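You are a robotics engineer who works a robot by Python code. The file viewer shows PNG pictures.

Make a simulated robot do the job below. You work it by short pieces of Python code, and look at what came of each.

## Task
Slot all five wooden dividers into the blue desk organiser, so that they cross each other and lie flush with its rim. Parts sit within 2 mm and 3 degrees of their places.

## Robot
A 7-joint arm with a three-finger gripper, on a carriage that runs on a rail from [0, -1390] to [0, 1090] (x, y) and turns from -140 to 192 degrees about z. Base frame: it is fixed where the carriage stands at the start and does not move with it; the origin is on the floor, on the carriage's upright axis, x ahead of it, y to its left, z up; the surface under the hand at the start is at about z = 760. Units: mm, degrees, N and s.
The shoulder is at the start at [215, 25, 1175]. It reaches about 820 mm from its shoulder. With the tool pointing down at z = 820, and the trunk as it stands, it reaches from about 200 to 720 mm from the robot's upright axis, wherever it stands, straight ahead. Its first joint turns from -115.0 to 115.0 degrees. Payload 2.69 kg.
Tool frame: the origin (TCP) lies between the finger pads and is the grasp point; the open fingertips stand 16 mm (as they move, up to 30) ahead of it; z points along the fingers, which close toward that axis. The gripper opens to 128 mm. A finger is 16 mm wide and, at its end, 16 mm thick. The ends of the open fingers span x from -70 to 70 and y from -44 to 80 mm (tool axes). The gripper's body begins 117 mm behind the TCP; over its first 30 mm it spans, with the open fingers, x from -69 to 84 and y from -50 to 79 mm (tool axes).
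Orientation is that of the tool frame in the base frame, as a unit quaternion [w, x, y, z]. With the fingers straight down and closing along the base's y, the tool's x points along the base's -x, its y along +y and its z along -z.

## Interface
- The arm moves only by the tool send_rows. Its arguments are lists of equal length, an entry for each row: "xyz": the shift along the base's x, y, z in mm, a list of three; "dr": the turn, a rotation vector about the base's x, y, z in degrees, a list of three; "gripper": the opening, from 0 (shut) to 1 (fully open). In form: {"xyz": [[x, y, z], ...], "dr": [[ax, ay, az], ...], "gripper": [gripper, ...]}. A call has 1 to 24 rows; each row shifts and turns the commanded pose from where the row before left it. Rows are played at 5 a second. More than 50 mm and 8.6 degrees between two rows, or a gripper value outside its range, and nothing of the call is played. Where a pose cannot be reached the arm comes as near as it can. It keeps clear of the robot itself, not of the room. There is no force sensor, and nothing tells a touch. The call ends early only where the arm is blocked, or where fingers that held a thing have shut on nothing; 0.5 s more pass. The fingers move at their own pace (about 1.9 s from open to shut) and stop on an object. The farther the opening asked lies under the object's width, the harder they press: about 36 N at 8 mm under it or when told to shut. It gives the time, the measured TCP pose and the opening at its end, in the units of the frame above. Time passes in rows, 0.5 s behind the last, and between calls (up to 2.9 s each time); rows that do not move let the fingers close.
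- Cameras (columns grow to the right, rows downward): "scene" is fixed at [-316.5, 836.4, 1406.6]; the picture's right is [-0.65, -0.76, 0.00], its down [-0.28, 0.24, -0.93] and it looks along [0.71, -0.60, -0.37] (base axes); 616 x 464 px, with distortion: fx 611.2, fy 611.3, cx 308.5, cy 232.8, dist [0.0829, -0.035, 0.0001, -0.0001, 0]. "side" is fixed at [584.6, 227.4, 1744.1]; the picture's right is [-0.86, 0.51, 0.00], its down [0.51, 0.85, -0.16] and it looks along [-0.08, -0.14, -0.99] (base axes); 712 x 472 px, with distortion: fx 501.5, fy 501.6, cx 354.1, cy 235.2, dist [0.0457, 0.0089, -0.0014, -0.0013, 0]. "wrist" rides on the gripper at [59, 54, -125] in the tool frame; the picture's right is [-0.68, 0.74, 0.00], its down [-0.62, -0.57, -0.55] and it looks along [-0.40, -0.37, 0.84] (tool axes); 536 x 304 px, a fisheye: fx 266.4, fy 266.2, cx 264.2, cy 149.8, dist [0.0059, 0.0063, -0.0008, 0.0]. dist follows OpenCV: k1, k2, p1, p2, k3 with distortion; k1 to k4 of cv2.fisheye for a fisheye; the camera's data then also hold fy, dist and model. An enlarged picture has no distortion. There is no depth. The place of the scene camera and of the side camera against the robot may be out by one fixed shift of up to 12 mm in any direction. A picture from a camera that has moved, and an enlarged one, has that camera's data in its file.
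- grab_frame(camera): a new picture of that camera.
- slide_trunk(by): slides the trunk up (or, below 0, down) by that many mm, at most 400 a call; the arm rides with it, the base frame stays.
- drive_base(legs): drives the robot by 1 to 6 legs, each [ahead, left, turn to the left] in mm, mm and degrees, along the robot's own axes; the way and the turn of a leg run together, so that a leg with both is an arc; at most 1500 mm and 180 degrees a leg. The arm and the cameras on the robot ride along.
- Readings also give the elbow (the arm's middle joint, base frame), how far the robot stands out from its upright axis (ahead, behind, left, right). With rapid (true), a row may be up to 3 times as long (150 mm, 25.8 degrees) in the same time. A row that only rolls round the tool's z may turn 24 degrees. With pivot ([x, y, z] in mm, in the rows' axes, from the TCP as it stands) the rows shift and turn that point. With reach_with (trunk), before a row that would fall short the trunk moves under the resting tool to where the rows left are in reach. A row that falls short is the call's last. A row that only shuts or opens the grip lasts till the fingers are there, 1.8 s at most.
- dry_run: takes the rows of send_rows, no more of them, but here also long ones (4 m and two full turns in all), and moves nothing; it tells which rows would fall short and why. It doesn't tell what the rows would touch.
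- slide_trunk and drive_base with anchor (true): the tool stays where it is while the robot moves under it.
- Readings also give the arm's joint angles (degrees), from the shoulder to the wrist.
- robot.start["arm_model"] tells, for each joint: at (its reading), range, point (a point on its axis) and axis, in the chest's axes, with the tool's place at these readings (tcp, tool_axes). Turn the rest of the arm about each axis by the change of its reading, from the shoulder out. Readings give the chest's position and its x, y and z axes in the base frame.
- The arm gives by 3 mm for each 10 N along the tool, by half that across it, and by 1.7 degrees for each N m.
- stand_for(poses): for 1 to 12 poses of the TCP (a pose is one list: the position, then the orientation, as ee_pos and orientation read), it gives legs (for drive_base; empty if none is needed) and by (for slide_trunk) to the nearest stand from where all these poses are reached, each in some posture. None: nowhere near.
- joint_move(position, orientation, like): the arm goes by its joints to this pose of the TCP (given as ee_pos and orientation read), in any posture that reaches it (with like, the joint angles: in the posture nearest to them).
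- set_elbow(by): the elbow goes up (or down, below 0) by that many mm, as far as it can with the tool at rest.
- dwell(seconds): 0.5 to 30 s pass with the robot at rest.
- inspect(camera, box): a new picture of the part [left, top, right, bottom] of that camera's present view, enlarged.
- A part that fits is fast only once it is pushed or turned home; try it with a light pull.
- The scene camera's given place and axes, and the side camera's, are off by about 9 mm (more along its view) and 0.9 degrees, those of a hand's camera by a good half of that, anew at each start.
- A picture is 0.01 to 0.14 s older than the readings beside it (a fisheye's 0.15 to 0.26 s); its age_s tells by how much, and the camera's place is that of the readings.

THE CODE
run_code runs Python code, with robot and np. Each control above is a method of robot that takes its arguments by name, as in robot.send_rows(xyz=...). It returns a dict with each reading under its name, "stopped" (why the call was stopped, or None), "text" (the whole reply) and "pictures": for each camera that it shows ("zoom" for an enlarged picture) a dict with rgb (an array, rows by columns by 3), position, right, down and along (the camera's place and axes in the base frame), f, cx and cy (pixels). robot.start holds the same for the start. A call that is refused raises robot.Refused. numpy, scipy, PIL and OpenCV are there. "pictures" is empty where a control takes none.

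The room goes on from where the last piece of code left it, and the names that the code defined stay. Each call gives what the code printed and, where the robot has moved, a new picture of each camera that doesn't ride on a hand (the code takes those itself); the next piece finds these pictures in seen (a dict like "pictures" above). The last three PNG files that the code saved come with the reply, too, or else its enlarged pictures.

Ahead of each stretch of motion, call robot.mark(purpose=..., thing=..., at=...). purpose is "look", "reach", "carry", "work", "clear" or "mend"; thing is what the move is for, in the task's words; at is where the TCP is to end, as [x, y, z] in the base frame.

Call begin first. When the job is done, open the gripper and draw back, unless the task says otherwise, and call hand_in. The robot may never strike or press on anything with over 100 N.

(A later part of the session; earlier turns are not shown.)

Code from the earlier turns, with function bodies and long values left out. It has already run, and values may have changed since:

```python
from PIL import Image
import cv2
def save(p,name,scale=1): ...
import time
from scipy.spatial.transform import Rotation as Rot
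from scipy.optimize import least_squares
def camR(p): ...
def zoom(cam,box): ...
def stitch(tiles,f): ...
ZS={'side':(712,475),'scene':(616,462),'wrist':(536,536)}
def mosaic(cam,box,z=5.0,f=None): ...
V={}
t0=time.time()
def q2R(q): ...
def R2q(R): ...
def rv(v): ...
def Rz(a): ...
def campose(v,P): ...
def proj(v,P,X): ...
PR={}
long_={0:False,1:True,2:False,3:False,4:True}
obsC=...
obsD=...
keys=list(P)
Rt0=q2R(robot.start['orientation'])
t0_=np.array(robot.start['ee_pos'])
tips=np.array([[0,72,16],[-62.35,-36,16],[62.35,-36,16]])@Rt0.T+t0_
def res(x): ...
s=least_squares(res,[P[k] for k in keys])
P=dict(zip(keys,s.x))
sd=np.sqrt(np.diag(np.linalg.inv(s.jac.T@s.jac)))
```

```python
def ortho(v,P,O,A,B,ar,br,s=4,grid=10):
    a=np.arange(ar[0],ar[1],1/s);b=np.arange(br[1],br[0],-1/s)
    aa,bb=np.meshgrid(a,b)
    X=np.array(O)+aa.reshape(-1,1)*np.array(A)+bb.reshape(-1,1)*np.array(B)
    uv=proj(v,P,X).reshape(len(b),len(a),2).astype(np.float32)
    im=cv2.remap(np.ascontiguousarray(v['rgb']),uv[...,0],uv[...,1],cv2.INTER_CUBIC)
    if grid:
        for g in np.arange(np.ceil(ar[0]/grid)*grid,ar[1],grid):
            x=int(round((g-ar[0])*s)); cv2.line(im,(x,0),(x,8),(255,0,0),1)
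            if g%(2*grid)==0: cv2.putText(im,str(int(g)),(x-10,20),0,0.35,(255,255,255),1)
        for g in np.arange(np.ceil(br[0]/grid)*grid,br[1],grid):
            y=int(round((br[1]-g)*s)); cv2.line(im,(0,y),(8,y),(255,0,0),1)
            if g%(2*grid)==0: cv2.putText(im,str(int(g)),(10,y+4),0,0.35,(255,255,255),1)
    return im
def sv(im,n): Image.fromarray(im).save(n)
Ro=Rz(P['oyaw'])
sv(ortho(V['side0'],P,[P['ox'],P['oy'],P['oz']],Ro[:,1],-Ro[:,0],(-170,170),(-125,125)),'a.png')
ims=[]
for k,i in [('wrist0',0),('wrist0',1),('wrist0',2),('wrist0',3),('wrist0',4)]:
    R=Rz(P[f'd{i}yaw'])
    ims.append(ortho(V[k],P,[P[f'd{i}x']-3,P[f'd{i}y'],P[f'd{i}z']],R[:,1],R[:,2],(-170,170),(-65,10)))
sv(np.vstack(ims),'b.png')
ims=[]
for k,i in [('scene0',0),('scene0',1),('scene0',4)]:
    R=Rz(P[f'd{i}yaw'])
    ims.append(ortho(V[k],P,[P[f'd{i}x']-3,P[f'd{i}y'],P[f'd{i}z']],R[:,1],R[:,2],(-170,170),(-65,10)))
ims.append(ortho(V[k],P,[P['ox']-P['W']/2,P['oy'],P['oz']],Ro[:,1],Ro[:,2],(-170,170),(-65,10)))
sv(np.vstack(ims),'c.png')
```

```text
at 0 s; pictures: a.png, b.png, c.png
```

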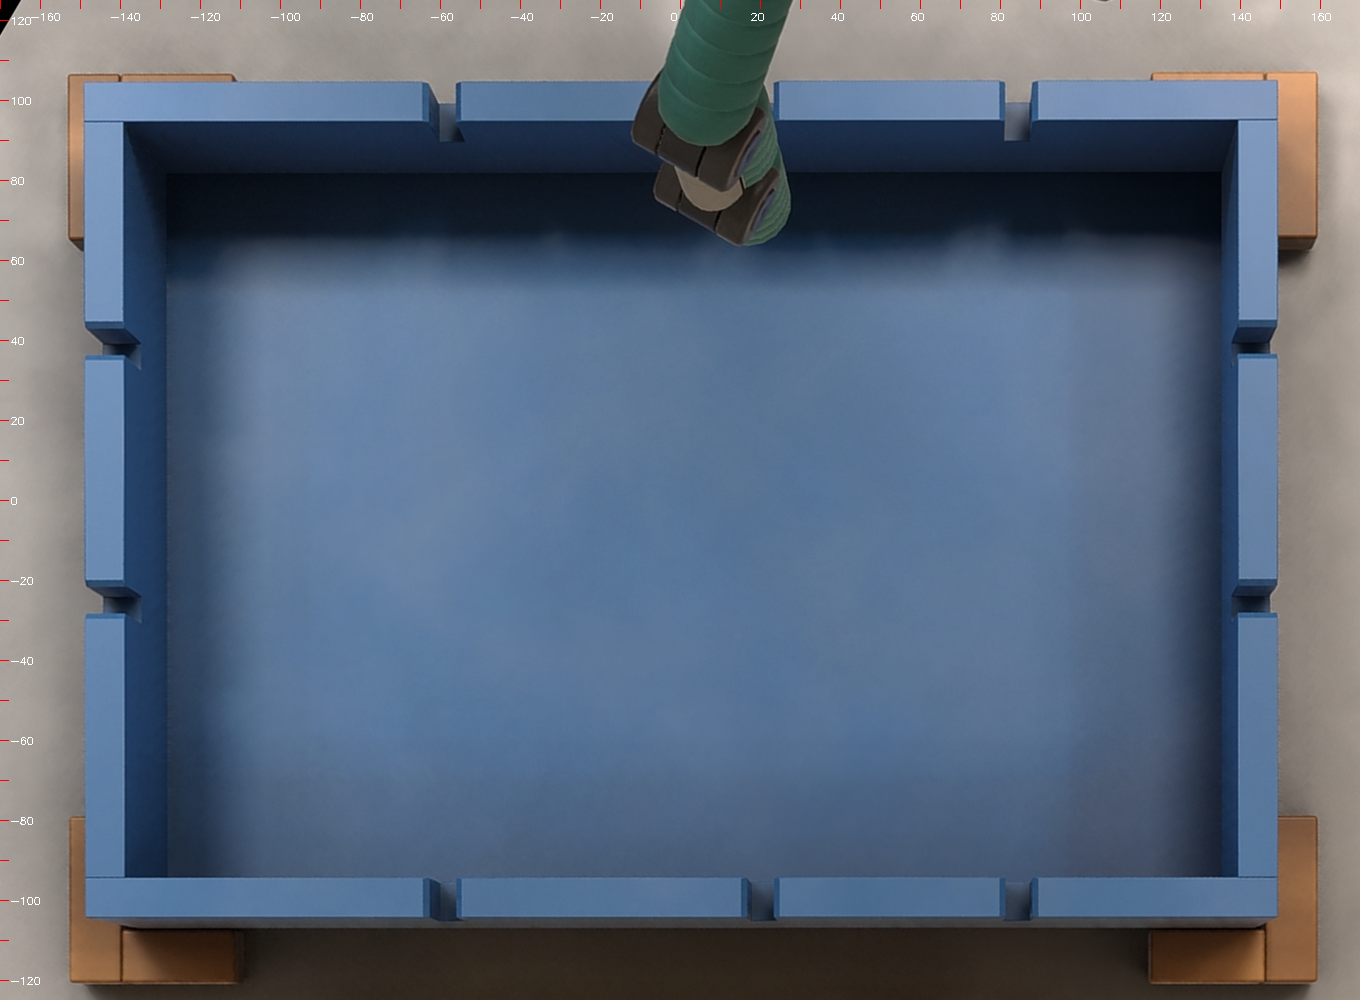

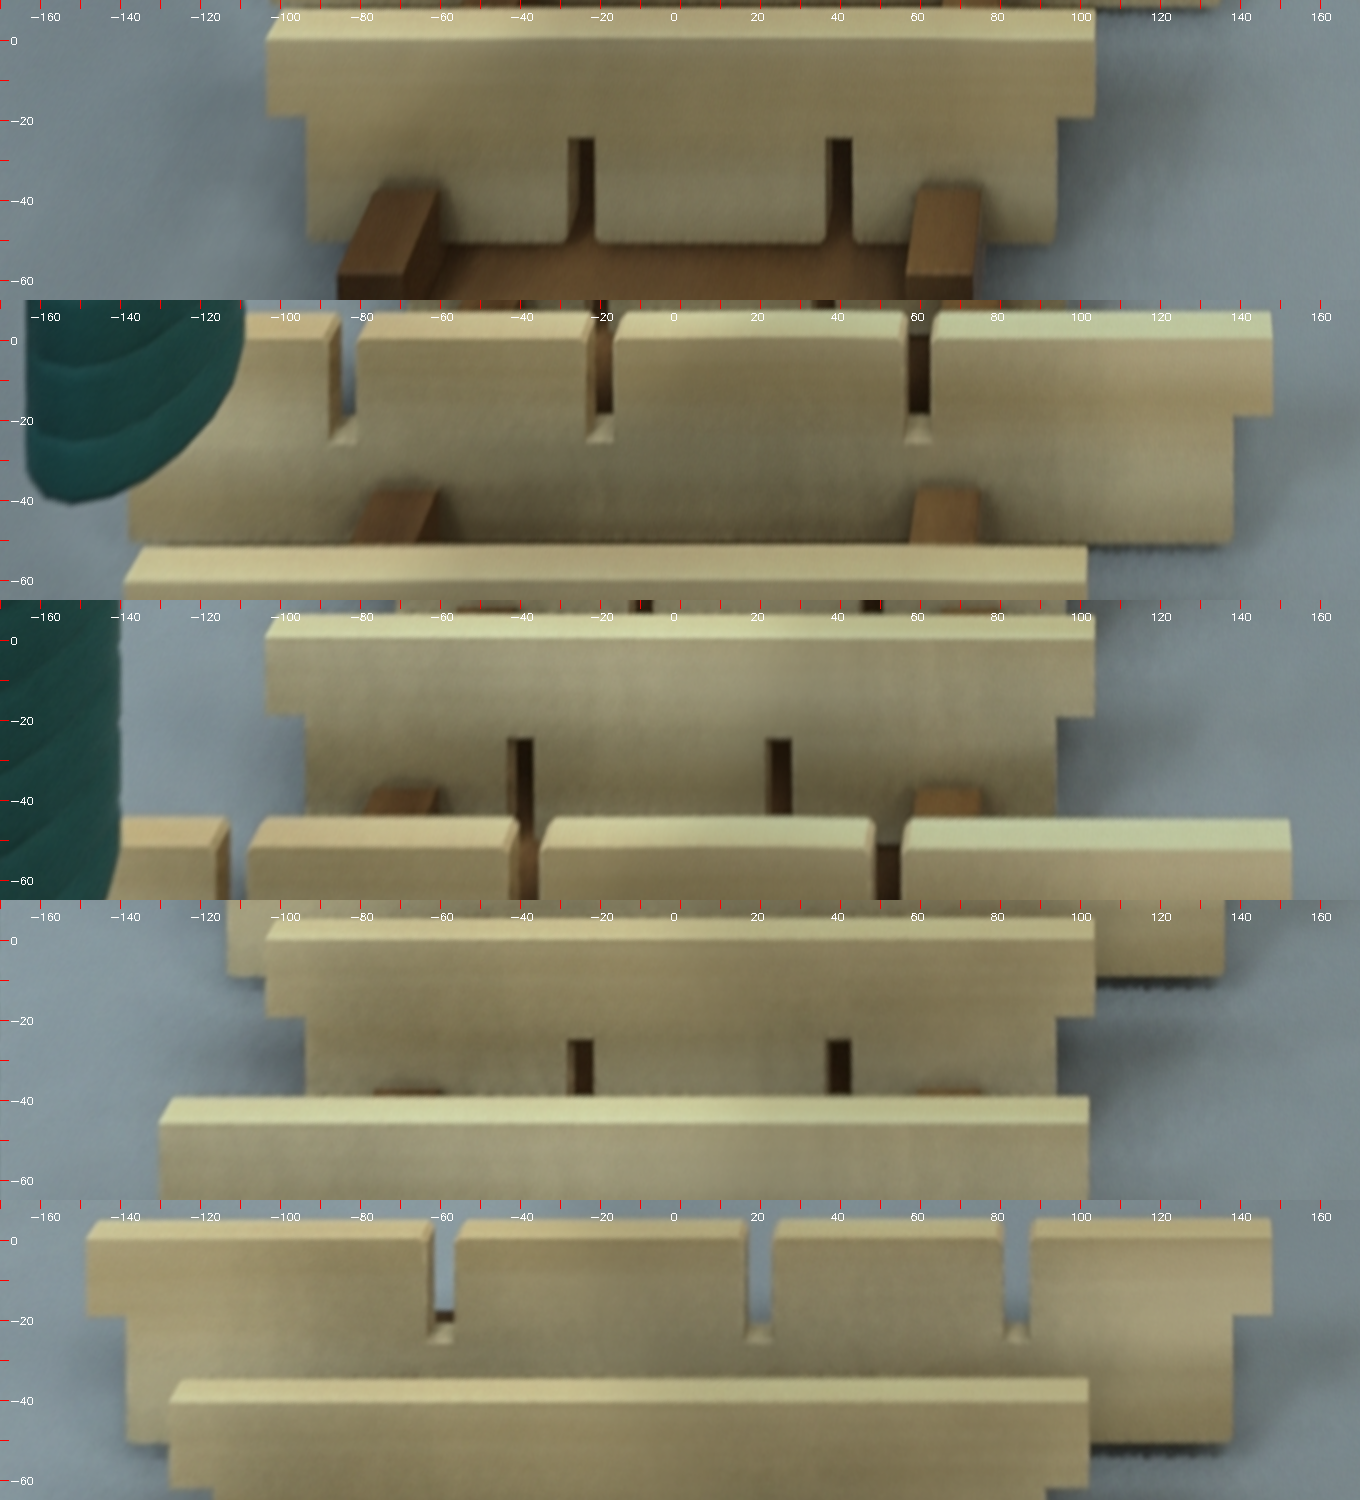

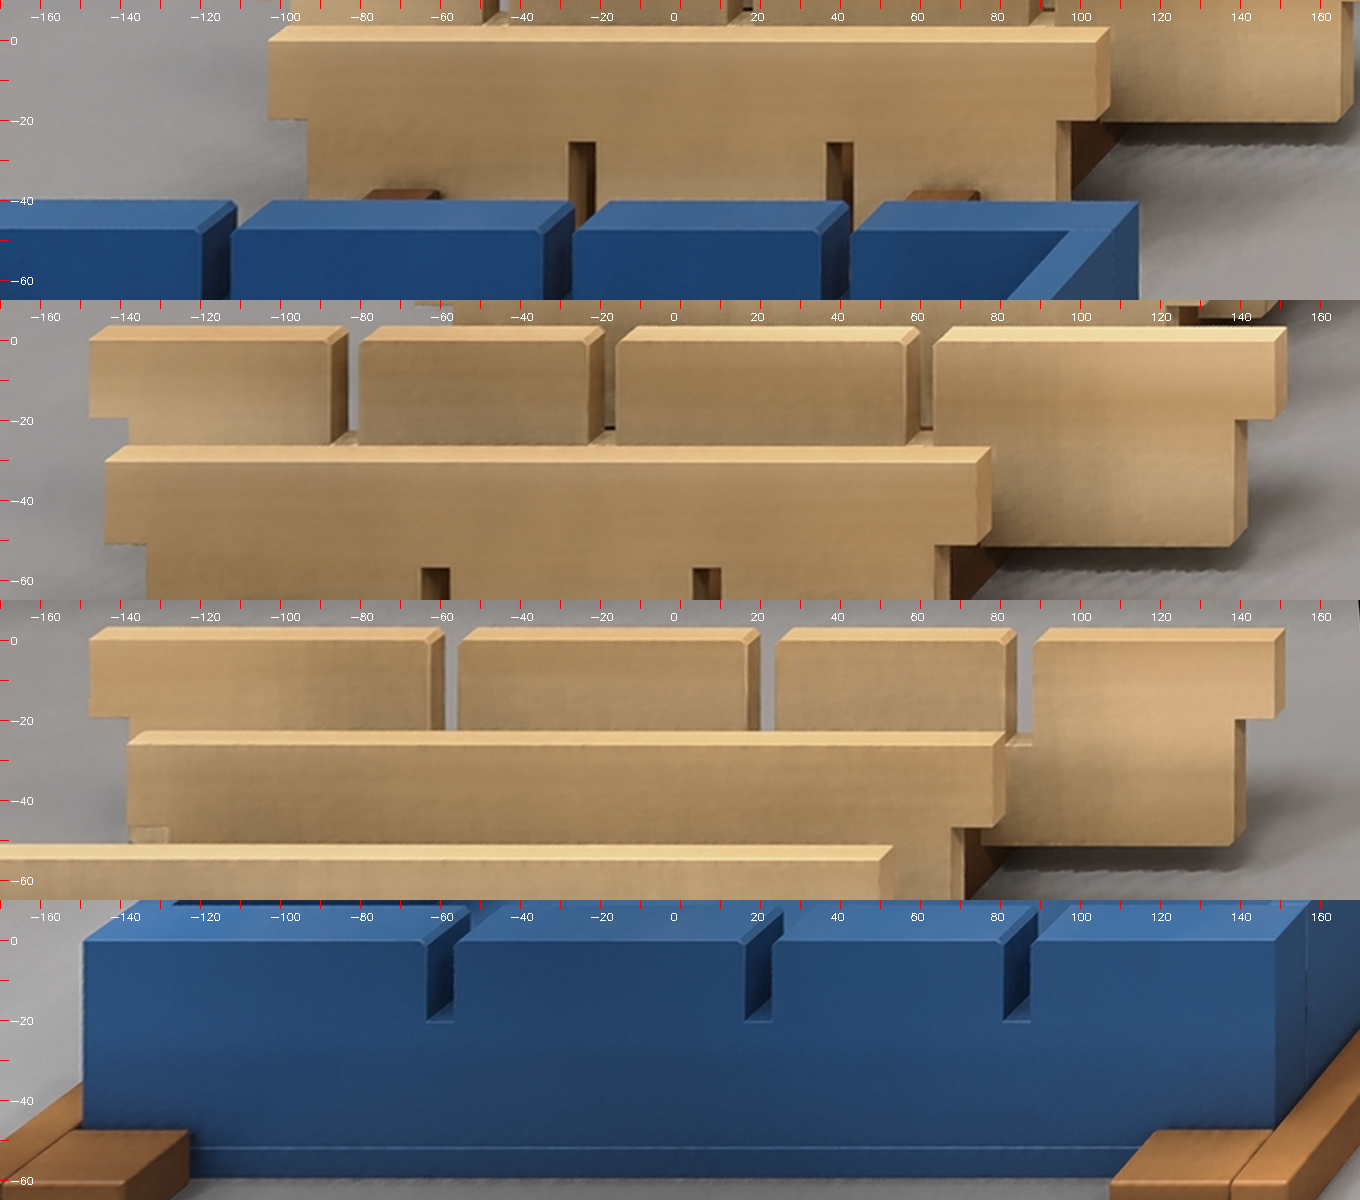

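```python
RD=np.diag([-1.,1,-1])
def Rtool(psi): return Rz(psi)@RD
def pose(p,psi): return [float(a) for a in list(p)+R2q(Rtool(psi))]
def ray(v,P,uv):
    R,c=campose(v,P); d=R@np.array([(uv[0]-v['cx'])/v['f'],(uv[1]-v['cy'])/v['f'],1]); return c,d/np.linalg.norm(d)
def onz(v,P,uv,z):
    c,d=ray(v,P,uv); return c+d*(z-c[2])/d[2]
print('table far corner',onz(V['wrist0'],P,(722/.6,997/.6),762),onz(V['scene0'],P,(550/.8,32/.8),762),'near',onz(V['wrist0'],P,(160/.6,608/.6),762))
ps=[pose([782,170,825],30),pose([453,170,822],30),pose([638,176,825],30),pose([395,170,822],210),pose([690,170,825],210),pose([424,190,822],120),pose([591,180,825],30),pose([424,110,822],120),pose([734,180,825],30),pose([424,255,822],120),pose([782,170,900],30)]
print(robot.stand_for(poses=ps))
for p in ps: print(np.round(p[:3]),robot.stand_for(poses=[p])['text'])
e=np.array(robot.start['ee_pos'])
print(robot.dry_run(xyz=[list(np.array([782,170,900])-e),[0,0,-75]],dr=[[0,0,30],[0,0,0]],gripper=[.3,.3])['text'])
print(robot.dry_run(xyz=[list(np.array([638,170,900])-e),[0,0,-75],[0,0,75],[-120,0,0],[-120,0,0],[0,0,-78]],dr=[[0,0,30],[0,0,0],[0,0,0],[0,0,90],[0,0,90],[0,0,0]],gripper=[.3]*6)['text'])
print(robot.dry_run(xyz=[list(np.array([638,170,900])-e),[0,0,-75],[0,0,75],[-120,0,0],[-120,0,0],[0,0,-78]],dr=[[0,0,30],[0,0,0],[0,0,0],[0,0,-90],[0,0,-90],[0,0,0]],gripper=[.3]*6))
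```

```text
table far corner [ 925.83834674 -101.6665911   762.        ] [928.79614803 -99.98978949 762.        ] near [ 310.48916146 -105.8428688   762.        ]
{'stopped': None, 'text': 'legs: None\nby: None', 'legs': None, 'by': None, 'pictures': {}}
[782. 170. 825.] legs: None
by: None
[453. 170. 822.] legs: []
by: 0.0
[638. 176. 825.] legs: [[0.0, 74.7, 0.0]]
by: 0.0
[395. 170. 822.] legs: []
by: 0.0
[690. 170. 825.] legs: [[0.0, 74.7, 0.0]]
by: 0.0
[424. 190. 822.] legs: []
by: 0.0
[591. 180. 825.] legs: []
by: 0.0
[424. 110. 822.] legs: []
by: 0.0
[734. 180. 825.] legs: None
by: None
[424. 255. 822.] legs: []
by: 0.0
[782. 170. 900.] legs: None
by: None
would fall short: row 1, 2 (row 1: the arm is stretched; short by 71.0 mm and 5.0 degrees; no clear posture reaches the last pose from here; it does with the tool turned by [15.0, -26.0, 0.0] degrees about the base axes; with reach_with the robot looks for a place from which the rows are in reach)
every row is in reach
{'stopped': None, 'text': 'every row is in reach', 'every row is in reach': '', 'pictures': {}}
at 0 s; pictures: scene, side
```

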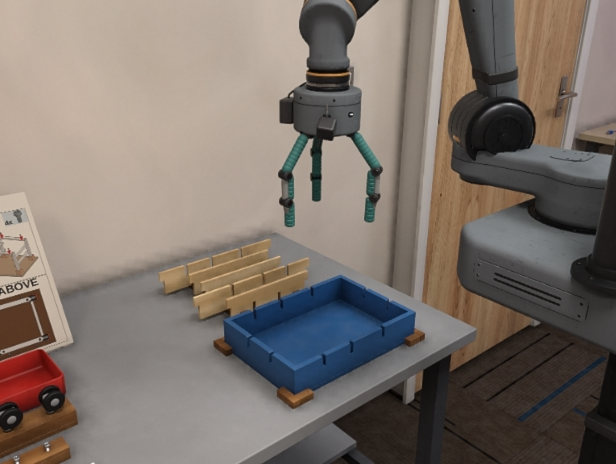

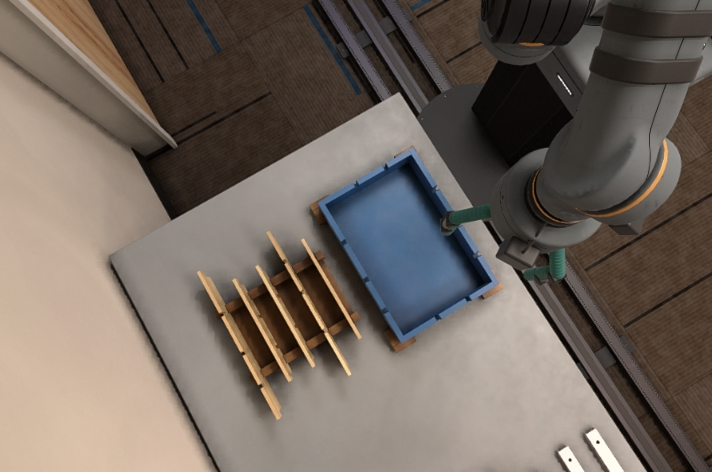

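```python
def Rlean(psi,tilt): return rv([0,-tilt,0])@Rtool(psi)   # tips toward +x
print(Rlean(30,10)[:,2])
cur={'p':np.array(robot.start['ee_pos']),'R':Rtool(0)}
def dry(wps,p0=None,R0=None):
    p=cur['p'] if p0 is None else p0;R=cur['R'] if R0 is None else R0
    xyz=[];dr=[]
    for q,S in wps:
        xyz.append([float(a) for a in np.array(q)-p]);dr.append([float(a) for a in np.degrees(Rot.from_matrix(S@R.T).as_rotvec())]);p=np.array(q,float);R=S
    return robot.dry_run(xyz=xyz,dr=dr,gripper=[.3]*len(xyz))['text']
for z in (916,870,825):
  for y in (0,45):
    xs=list(range(700,748,3))
    print(z,y,dry([([600,y,z+20],Rtool(30))]+[([x,y,z],Rtool(30)) for x in xs]))
print(xs)
```

```text
[ 0.17364818  0.         -0.98480775]
916 0 every row is in reach
916 45 would fall short: row 17 (row 17: the arm is stretched; short by 5.0 mm and 0.0 degrees; no clear posture reaches the last pose from here; it does with the tool turned by [-13.0, -7.0, 0.0] degrees about the base axes; with reach_with the robot looks for a place from which the rows are in reach)
870 0 would fall short: row 17 (row 17: the arm is stretched; short by 5.0 mm and 0.0 degrees; no clear posture reaches the last pose from here; it does with the tool turned by [-13.0, -7.0, 0.0] degrees about the base axes; with reach_with the robot looks for a place from which the rows are in reach)
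870 45 would fall short: row 16, 17 (row 16: the arm is stretched; short by 4.0 mm and 0.0 degrees; no clear posture reaches the last pose from here; it does with the tool turned by [-13.0, -7.0, 0.0] degrees about the base axes; with reach_with the robot looks for a place from which the rows are in reach)
825 0 would fall short: row 15, 16, 17 (row 15: the arm can't take that pose from this posture; short by 5.0 mm and 0.0 degrees; no clear posture reaches the last pose from here; it does with the tool turned by [-13.0, -7.0, 0.0] degrees about the base axes; with reach_with the robot looks for a place from which the rows are in reach)
825 45 would fall short: row 14, 15, 16, 17 (row 14: the arm can't take that pose from this posture; short by 3.0 mm and 0.0 degrees; no clear posture reaches the last pose from here; it does with the tool turned by [7.0, -13.0, 0.0] degrees about the base axes; with reach_with the robot looks for a place from which the rows are in reach)
[700, 703, 706, 709, 712, 715, 718, 721, 724, 727, 730, 733, 736, 739, 742, 745]
at 0 s; pictures: scene, side
```

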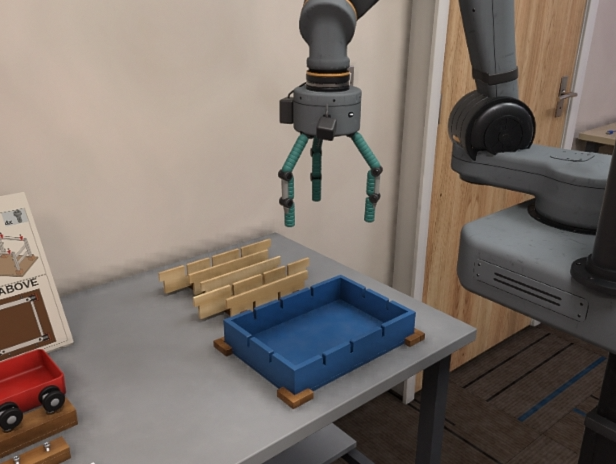

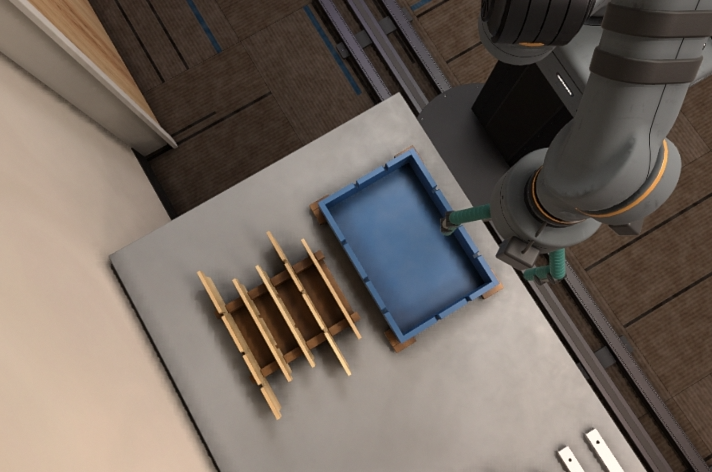

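```python
src=r'''
from scipy.ndimage import map_coordinates,gaussian_filter
from scipy.spatial import cKDTree
def T6(P,k): return np.array([P[f'{k}_{i}'] for i in range(6)])
def add6(k,sp=None,sr=None):
    for i in range(6):
        P[f'{k}_{i}']=0.
        if sp is not None: PR[f'{k}_{i}']=(0,sp if i<3 else sr)
BASE={}   # key -> (parent, R0, p0); the parameters are small changes in the key's own axes
def frame(P,k,stop=None):
    par,R0,p0=BASE[k]; d=T6(P,k)
    R,p=R0@rv(d[3:]),p0+R0@d[:3]
    if par is None: return R,p
    Rp,pp=frame(P,stop if par=='tool' else par,stop)
    return Rp@R,pp+Rp@p
def campose(v,P): return frame(P,v['cam'],v['stop'])
def profile(P,kind):
    sw,ch=P['sw']/2,P['ch']
    vs=[P['v1'],P['v2'],P['v3']];us=[P['u1'],P['u2']]
    def top(cs,dep):
        o=[]
        for c in cs: o+=[(c-sw-ch,0),(c-sw,-ch),(c-sw,-dep),(c+sw,-dep),(c+sw,-ch),(c+sw+ch,0)]
        return o
    if kind=='long':
        a,b=P['Ll']/2,P['Bl']/2
        return [(-a,0)]+top(vs,P['sdl'])+[(a,0),(a,-P['eh']),(b,-P['eh']),(b,-P['Hd']),(-b,-P['Hd']),(-b,-P['eh']),(-a,-P['eh'])]
    if kind=='short':
        a,b=P['Ls']/2,P['Bs']/2
        return [(-a,0),(a,0),(a,-P['eh']),(b,-P['eh']),(b,-P['Hd'])]+[(x,-P['Hd']-z) for x,z in top(us,P['sds'])][::-1]+[(-b,-P['Hd']),(-b,-P['eh']),(-a,-P['eh'])]
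    if kind=='wl': return top(vs,P['nd'])
    if kind=='ws': return top(us,P['nd'])
def edges(P,kind):
    E=[]
    if kind in('long','short'):
        pr=profile(P,kind);t=P['th']/2;n=len(pr)
        for i in range(n):
            (x,z),(x2,z2)=pr[i],pr[(i+1)%n]
            E+=[((x,-t,z),(x2,-t,z2)),((x,t,z),(x2,t,z2)),((x,-t,z),(x,t,z))]
    else:
        a,b,w=P['W']/2,P['L']/2,P['wt']
        for s in(-1,1):
            for kk,aa,bb,f in(('wl',a,b,lambda l,c,z:(c,l,z)),('ws',b,a,lambda l,c,z:(l,c,z))):
                pr=profile(P,kk)
                for o in(0,w):
                    q=[(-bb+o,0)]+pr+[(bb-o,0)]
                    for i in range(len(q)-1): E.append((f(q[i][0],s*(aa-o),q[i][1]),f(q[i+1][0],s*(aa-o),q[i+1][1])))
                for l,z in pr: E.append((f(l,s*aa,z),f(l,s*(aa-w),z)))
                E.append((f(-bb+w,s*(aa-w),-P['Hi']),f(bb-w,s*(aa-w),-P['Hi'])))
            for s2 in(-1,1):
                E.append(((s*a,s2*b,0),(s*a,s2*b,-42)))
    return np.array(E,float)
def boxes(P,kind):
    sw=P['sw']/2;vs=[P['v1'],P['v2'],P['v3']];us=[P['u1'],P['u2']];B=[]
    def segs(h,cs):
        e=[-h]+[c+s*sw for c in cs for s in(-1,1)]+[h]; return list(zip(e[::2],e[1::2]))
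    t=P['th']/2
    if kind=='long':
        B.append(((-P['Bl']/2,-t,-P['Hd']),(P['Bl']/2,t,-P['sdl'])))
        for a,b in segs(P['Bl']/2,vs): B.append(((a,-t,-P['Hd']),(b,t,0)))
        for a,b in segs(P['Ll']/2,vs): B.append(((a,-t,-P['eh']),(b,t,0)))
    elif kind=='short':
        B.append(((-P['Ls']/2,-t,-P['eh']),(P['Ls']/2,t,0)));B.append(((-P['Bs']/2,-t,-P['Hd']+P['sds']),(P['Bs']/2,t,0)))
        for a,b in segs(P['Bs']/2,us): B.append(((a,-t,-P['Hd']),(b,t,0)))
    else:
        a,b,w=P['W']/2,P['L']/2,P['wt']
        for x in(-a,a-w):
            B.append(((x,-b,-60),(x+w,b,-P['nd'])))
            for l,h in segs(b,vs): B.append(((x,l,-60),(x+w,h,0)))
        for y in(-b,b-w):
            B.append(((-a,y,-60),(a,y+w,-P['nd'])))
            for l,h in segs(a,us): B.append(((l,y,-60),(h,y+w,0)))
    return np.array(B,float)
def hitbox(c,X,B,e=0.12):
    d=X-c;hit=np.zeros(len(X),bool)
    with np.errstate(divide='ignore',invalid='ignore'):
        for lo,hi in B:
            t1=(lo+e-c)/d;t2=(hi-e-c)/d
            tn=np.minimum(t1,t2).max(1);tf=np.maximum(t1,t2).min(1)
            hit|=(tn<tf)&(tn<1)&(tf>0)
    return hit
def hitcaps(c,X,caps):
    d=X-c;L=np.linalg.norm(d,axis=1);u=d/L[:,None];hit=np.zeros(len(X),bool)
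    for a,b,r in caps:
        n=int(np.linalg.norm(b-a)/(r*0.5))+2
        for s in np.linspace(0,1,n):
            q=a+(b-a)*s-c;t=np.clip(u@q,0,L)
            hit|=(np.linalg.norm(u*t[:,None]-q,axis=1)<r)&(t>0)
    return hit
def tipz(w): return 16-56.6+np.sqrt(71**2-(w/2+16-37.1)**2)
def robotcaps(P,v):
    S=STOP[v['stop']];R,p=frame(P,v['stop']);w=S['w'];r=w/2+8;tz=tipz(w);C=[]
    for a in(90,210,330):
        e=np.array([np.cos(np.radians(a)),np.sin(np.radians(a)),0]);z=np.array([0,0,1.])
        C+=[(e*r+z*(tz-5),e*r+z*(tz-76),11),(e*(r+8)+z*(tz-36),e*(r+8)+z*(tz-76),15),(e*(r+8)+z*(tz-76),e*37-z*117,12)]
    if v['cam']!='wrist':
        A=np.array
        C+=[(A([0,0,-140.]),A([0,0,-175.]),66),(A([0,0,-175.]),A([0,0,-290.]),50),(A([59,54,-130.]),A([50,46,-150.]),32),(A([-25,62,-135.]),A([-25,62,-165.]),24)]
    C=[(R@a+p,R@b+p,r) for a,b,r in C]
    if v['cam']!='wrist': C+=[(R@np.array([0,0,-280.])+p,S['elbow'],55),(S['elbow'],S['sh'],60)]
    return C
def samples(v,P,step=5,only=None):
    R,c=campose(v,P);objs=STOP[v['stop']]['objs'];out=[]
    H,W=v['rgb'].shape[:2]
    for key,kind in objs:
        Ro,po=frame(P,key,v['stop']);E=edges(P,kind);Ew=E@Ro.T+po
        for i,(a,b) in enumerate(Ew):
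            l3=np.linalg.norm(a-b)
            if min((a-c)@R[:,2],(b-c)@R[:,2])<15: continue
            uv=proj(v,P,[a,b]);l=np.linalg.norm(uv[1]-uv[0])
            n=int(max(1,min(l/step,l3/1.0)));ts=(np.arange(n)+.5)/n
            d=(uv[1]-uv[0])/max(l,1e-6)
            for t in ts: out.append((key,kind,i,t,a+(b-a)*t,d,l>8 and l3>3 and min(t,1-t)*l>3))
    X=np.array([o[4] for o in out]);uv=proj(v,P,X)
    ok=(uv[:,0]>8)&(uv[:,1]>8)&(uv[:,0]<W-9)&(uv[:,1]<H-9)
    if 'val2' not in v: v['val2']=cv2.erode(v.get('valid',np.ones((H,W),bool)).astype(np.uint8),np.ones((15,15),np.uint8))>0
    ok[ok]=v['val2'][uv[ok,1].astype(int),uv[ok,0].astype(int)]
    for key,kind in objs:
        Ro,po=frame(P,key,v['stop']);ok[ok]=~hitbox((c-po)@Ro,(X[ok]-po)@Ro,boxes(P,kind))
    Ro,po=frame(P,'org');ok[ok]=~hitbox((c-po)@Ro,(X[ok]-po)@Ro,RACK,0)
    ok[ok]=~hitcaps(c,X[ok],robotcaps(P,v))
    idx=np.where(ok)[0]
    return [out[i] for i in idx],uv[idx]
def match(v,P,rng=4,sep=3.5,only=None,thr=2.0):
    S,uv=samples(v,P)
    if len(S)==0: return None
    if 'g' not in v: v['g']=gaussian_filter(v['rgb'].astype(np.float32),(1,1,0))
    D=np.array([s[5] for s in S]);N=np.c_[-D[:,1],D[:,0]]
    lo=-np.full(len(S),float(rng));hi=-lo;good=np.array([s[6] and (only is None or s[0] in only) for s in S])
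    tr=cKDTree(uv)
    for i,nb in enumerate(tr.query_ball_point(uv,2*rng+7)):
        if not good[i]: continue
        nb=np.array(nb);dd=uv[nb]-uv[i];a=dd@D[i];n=dd@N[i]
        m=(np.abs(a)<6)&(np.abs(n)>0.3)&(np.abs(D[nb]@D[i])>0.7)
        n=n[m]
        if len(n):
            if np.abs(n).min()<sep: good[i]=False
            if (n>0).any(): hi[i]=min(hi[i],n[n>0].min()/2+.5)
            if (n<0).any(): lo[i]=max(lo[i],n[n<0].max()/2-.5)
    ss=np.arange(-rng-1,rng+1.01,.5);G=0
    prof=0
    for a in(-1.5,0,1.5):
        pts=uv[:,None,:]+ss[None,:,None]*N[:,None,:]+a*D[:,None,:]
        prof=prof+np.stack([map_coordinates(v['g'][...,c],[pts[...,1],pts[...,0]],order=1,mode='nearest') for c in range(3)],-1)/3
    G=np.linalg.norm(prof[:,2:]-prof[:,:-2],axis=-1);s2=ss[1:-1]
    Gm=np.where((s2[None]>=lo[:,None])&(s2[None]<=hi[:,None]),G,0)
    j=np.clip(Gm.argmax(1),1,len(s2)-2);r=np.arange(len(S))
    a,b,c=G[r,j-1],G[r,j],G[r,j+1]
    good&=(b>=a)&(b>=c)&(b>thr)
    off=s2[j]+0.5*0.5*(a-c)/np.minimum(a-2*b+c,-1e-6)
    idx=np.where(good)[0]
    M={'v':v,'uv':(uv+N*off[:,None])[idx],'N':N[idx],'w':np.clip(b[idx]/10,.3,1),'grp':[],'n':len(idx),'tried':len(S)}
    for key,kind in STOP[v['stop']]['objs']:
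        ii=[n for n,i in enumerate(idx) if S[i][0]==key]
        if ii: M['grp'].append((key,kind,np.array(ii),np.array([S[idx[n]][2] for n in ii]),np.array([S[idx[n]][3] for n in ii])))
    return M
def mres(M,P,EC):
    X=np.zeros((M['n'],3))
    for key,kind,ii,ei,t in M['grp']:
        if kind not in EC: EC[kind]=edges(P,kind)
        E=EC[kind][ei];Ro,po=frame(P,key,M['v']['stop'])
        X[ii]=(E[:,0]+(E[:,1]-E[:,0])*t[:,None])@Ro.T+po
    return ((proj(M['v'],P,X)-M['uv'])*M['N']).sum(1)
EXTRA=[]
def k6(*ks): return [f'{k}_{i}' for k in ks for i in range(6)]
def fit(views,free,rngs=(6,3,3),only=None,sig=2.0,verbose=True,extra=True):
    for rng in rngs:
        Ms=[match(V[k],P,rng,only=only) for k in views];nm=[k for k,m in zip(views,Ms) if m and m['n']];Ms=[m for m in Ms if m and m['n']]
        cs=max(0.6,rng/4)
        def f(x):
            p=dict(P);p.update(zip(free,x));EC={};r=[]
            for M in Ms:
                e=mres(M,p,EC);r.append(np.sign(e)*cs*np.sqrt(np.log1p((e/cs)**2))*M['w']/sig)
            r.append([(p[k]-PR[k][0])/PR[k][1] for k in free if k in PR])
            if extra:
                for g in EXTRA: r.append(g(p))
            return np.concatenate(r)
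        def jac(x):
            f0=f(x);J=np.zeros((len(f0),len(x)))
            for i in range(len(x)):
                y=x.copy();y[i]+=1e-4;J[:,i]=(f(y)-f0)/1e-4
            return J
        s=least_squares(f,np.array([P[k] for k in free],float),jac=jac,method='lm',max_nfev=12,ftol=1e-4,x_scale=1.0)
        P.update(zip(free,s.x))
    SD.update(zip(free,np.sqrt(np.diag(np.linalg.pinv(s.jac.T@s.jac)))))
    if verbose:
        for k,M in zip(nm,Ms):
            e=mres(M,P,{});print(k,M['n'],'/',M['tried'],' '.join(f"{g[0]}:{len(g[2])}:{np.median(np.abs(e[g[2]])):.2f}" for g in M['grp']))
    return Ms
def overlay(k,name=None,scale=1,crop=None):
    v=V[k];im=v['rgb'];S,uv=samples(v,P,step=5)
    if crop: im=im[crop[1]:crop[3],crop[0]:crop[2]];uv=uv-crop[:2]
    im=cv2.resize(np.ascontiguousarray(im),None,fx=scale,fy=scale,interpolation=cv2.INTER_CUBIC if scale>1 else cv2.INTER_AREA)
    for u in (uv+.5)*scale-.5: cv2.circle(im,(int(round(u[0]*16)),int(round(u[1]*16))),10,(255,0,0),-1,cv2.LINE_AA,4)
    if name: sv(im,name)
    return im
AM=robot.start['arm_model']
def fk(q):
    R=np.eye(3);t=np.zeros(3);pts=[]
    for a,a0,p,ax in zip(q,AM['at'],AM['point'],AM['axis']):
        p=np.array(p);ax=np.array(ax)/np.linalg.norm(ax);pts.append(R@p+t);S=rv(ax*(a-a0))
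        t=t+R@(p-S@p);R=R@S
    return R@np.array(AM['tool_axes']).T,R@np.array(AM['tcp'])+t,pts
def addstop(k,r,objs):
    BASE[k]=(None,q2R(r['orientation']),np.array(r['ee_pos'],float));add6(k,0.5,0.15)
    sh=np.array(r['chest axes']).T@fk(r['joint angles'])[2][2]+r['chest position']
    STOP[k]={'r':r,'w':r['grip_width'],'objs':list(objs),'elbow':np.array(r['elbow'],float),'sh':sh}
'''
P0=dict(P)
exec(src)
P={};PR={};STOP={};SD={}
for c,(a,b) in {'side':(10,.7),'scene':(10,.7)}.items():
    v=V[c+'0'];BASE[c]=(None,camR(v),np.array(v['position']));add6(c,a,b)
v=V['wrist0'];BASE['wrist']=('tool',Rt0.T@camR(v),Rt0.T@(v['position']-t0_));add6('wrist',3.5,.4)
print(BASE['wrist'])
for k in k6('side','scene','wrist'): P[k]=P0[k]
BASE['org']=(None,np.eye(3),np.array([P0['ox'],P0['oy'],P0['oz']]));add6('org');PR['org_3']=(0,.01);PR['org_4']=(0,.01);P['org_5']=P0['oyaw']
yaw0={0:-90,1:-90,2:90,3:-90,4:90};kind={i:'long' if long_[i] else 'short' for i in range(5)}
for i in range(5):
    BASE[f'd{i}']=(None,Rz(yaw0[i]),np.array([P0[f'd{i}{a}'] for a in 'xyz']));add6(f'd{i}');PR[f'd{i}_4']=(0,.05);P[f'd{i}_5']=P0[f'd{i}yaw']
geo=dict(L=298,W=208.6,wt=9.8,Hi=52,nd=20,sw=6.7,ch=1.3,v1=-59.5,v2=20.1,v3=84.4,u1=-40,u2=24.5,Ll=296,Bl=276.4,Ls=207,Bs=187.5,eh=19.5,Hd=51.5,sdl=26,sds=26,th=6)
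P.update(geo)
RACK=np.array([((140,-77,-62),(378,-58,-34)),((140,58,-62),(378,78,-34))],float)
objs=[('org','org')]+[(f'd{i}',kind[i]) for i in range(5)]
addstop('s0',robot.start,objs)
for k in V: V[k]['stop']='s0'
def tipres(p):
    R,t=frame(p,'s0');X=np.array([[0,72,16],[-62.35,-36,16],[62.35,-36,16]])@R.T+t
    return (proj(V['sceneh0'],p,X)-[(135,855),(282,713),(573,828)]).ravel()/3
EXTRA.append(tipres)
t0=time.time()
free0=k6('side','scene','wrist','org','s0',*[f'd{i}' for i in range(5)])+list(geo)
Ms=fit(['side0','scene0','wrist0'],free0)
print(time.time()-t0)
def show6(*ks):
    for k in ks: print(k,np.round(T6(P,k),2),np.round([SD.get(f'{k}_{i}',0) for i in range(6)],2),np.round(frame(P,k,'s0')[1],2))
show6('side','scene','wrist','org','s0',*[f'd{i}' for i in range(5)])
print({k:round(float(P[k]),2) for k in geo})
overlay('side0','a.png',1,(0,0,1800,1600));overlay('scene0','b.png');overlay('wrist0','c.png',1,(400,150,1950,1600))
```

```text
('tool', array([[-6.76389953e-01, -6.16355646e-01, -4.03239817e-01],
       [ 7.36543706e-01, -5.66040957e-01, -3.70271528e-01],
       [-3.13047936e-05, -5.47451690e-01,  8.36837288e-01]]), array([  58.14668345,   56.        , -126.71654668]))
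side0 3231 / 3944 org:1406:0.12 d0:151:0.12 d1:495:0.10 d2:334:0.10 d3:340:0.08 d4:505:0.08
scene0 2702 / 3151 org:1223:0.17 d0:276:0.11 d1:385:0.13 d2:208:0.12 d3:232:0.09 d4:378:0.14
wrist0 2739 / 3618 org:1469:0.19 d0:226:0.23 d1:316:0.23 d2:251:0.17 d3:232:0.17 d4:245:0.18
3.8078768253326416
side [ 5.4   3.9   7.93 -0.24 -0.2   0.01] [4.4  1.55 4.3  0.06 0.07 0.25] [ 581.31  232.4  1735.66]
scene [-10.81   6.67  -4.53  -0.36   0.5   -0.3 ] [4.06 0.82 5.69 0.02 0.24 0.1 ] [-314.62  848.97 1402.1 ]
wrist [-2.47 -0.71  2.39 -0.03 -0.41  0.08] [0.7  2.22 2.48 0.14 0.18 0.22] [ 297.25  288.49 1200.48]
org [ 1.56 -2.2  -0.92  0.    0.   -0.18] [2.94 2.68 2.78 0.01 0.01 0.25] [433.45 170.17 820.69]
s0 [-0.   -0.04 -0.03  0.08  0.01  0.06] [0.5  0.5  0.5  0.14 0.14 0.14] [ 356.7   234.56 1076.33]
d0 [ 3.22  2.22 -0.98  0.37 -0.   -0.18] [2.86 3.84 2.78 0.19 0.04 0.26] [596.84 169.58 822.61]
d1 [ 3.58  2.49 -0.78  0.18 -0.01 -0.18] [2.94 4.13 2.78 0.1  0.03 0.25] [644.71 169.45 822.57]
d2 [-3.74 -2.14 -0.14 -0.05  0.   -0.18] [3.04 4.43 2.78 0.12 0.04 0.26] [692.57 169.24 822.51]
d3 [ 4.02  3.01 -1.    0.14 -0.   -0.19] [3.14 4.73 2.78 0.12 0.04 0.26] [740.4  169.12 822.5 ]
d4 [-4.44 -3.05 -0.48 -0.15  0.   -0.18] [3.26 5.04 2.78 0.1  0.03 0.26] [788.24 168.97 822.49]
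{'L': 298.93, 'W': 209.18, 'wt': 9.93, 'Hi': 51.61, 'nd': 20.09, 'sw': 6.78, 'ch': 1.44, 'v1': -59.81, 'v2': 19.94, 'v3': 84.73, 'u1': -39.84, 'u2': 24.98, 'Ll': 297.93, 'Bl': 277.8, 'Ls': 208.16, 'Bs': 188.15, 'eh': 19.61, 'Hd': 51.46, 'sdl': 26.45, 'sds': 26.34, 'th': 6.07}
at 0 s; pictures: a.png, b.png, c.png
```

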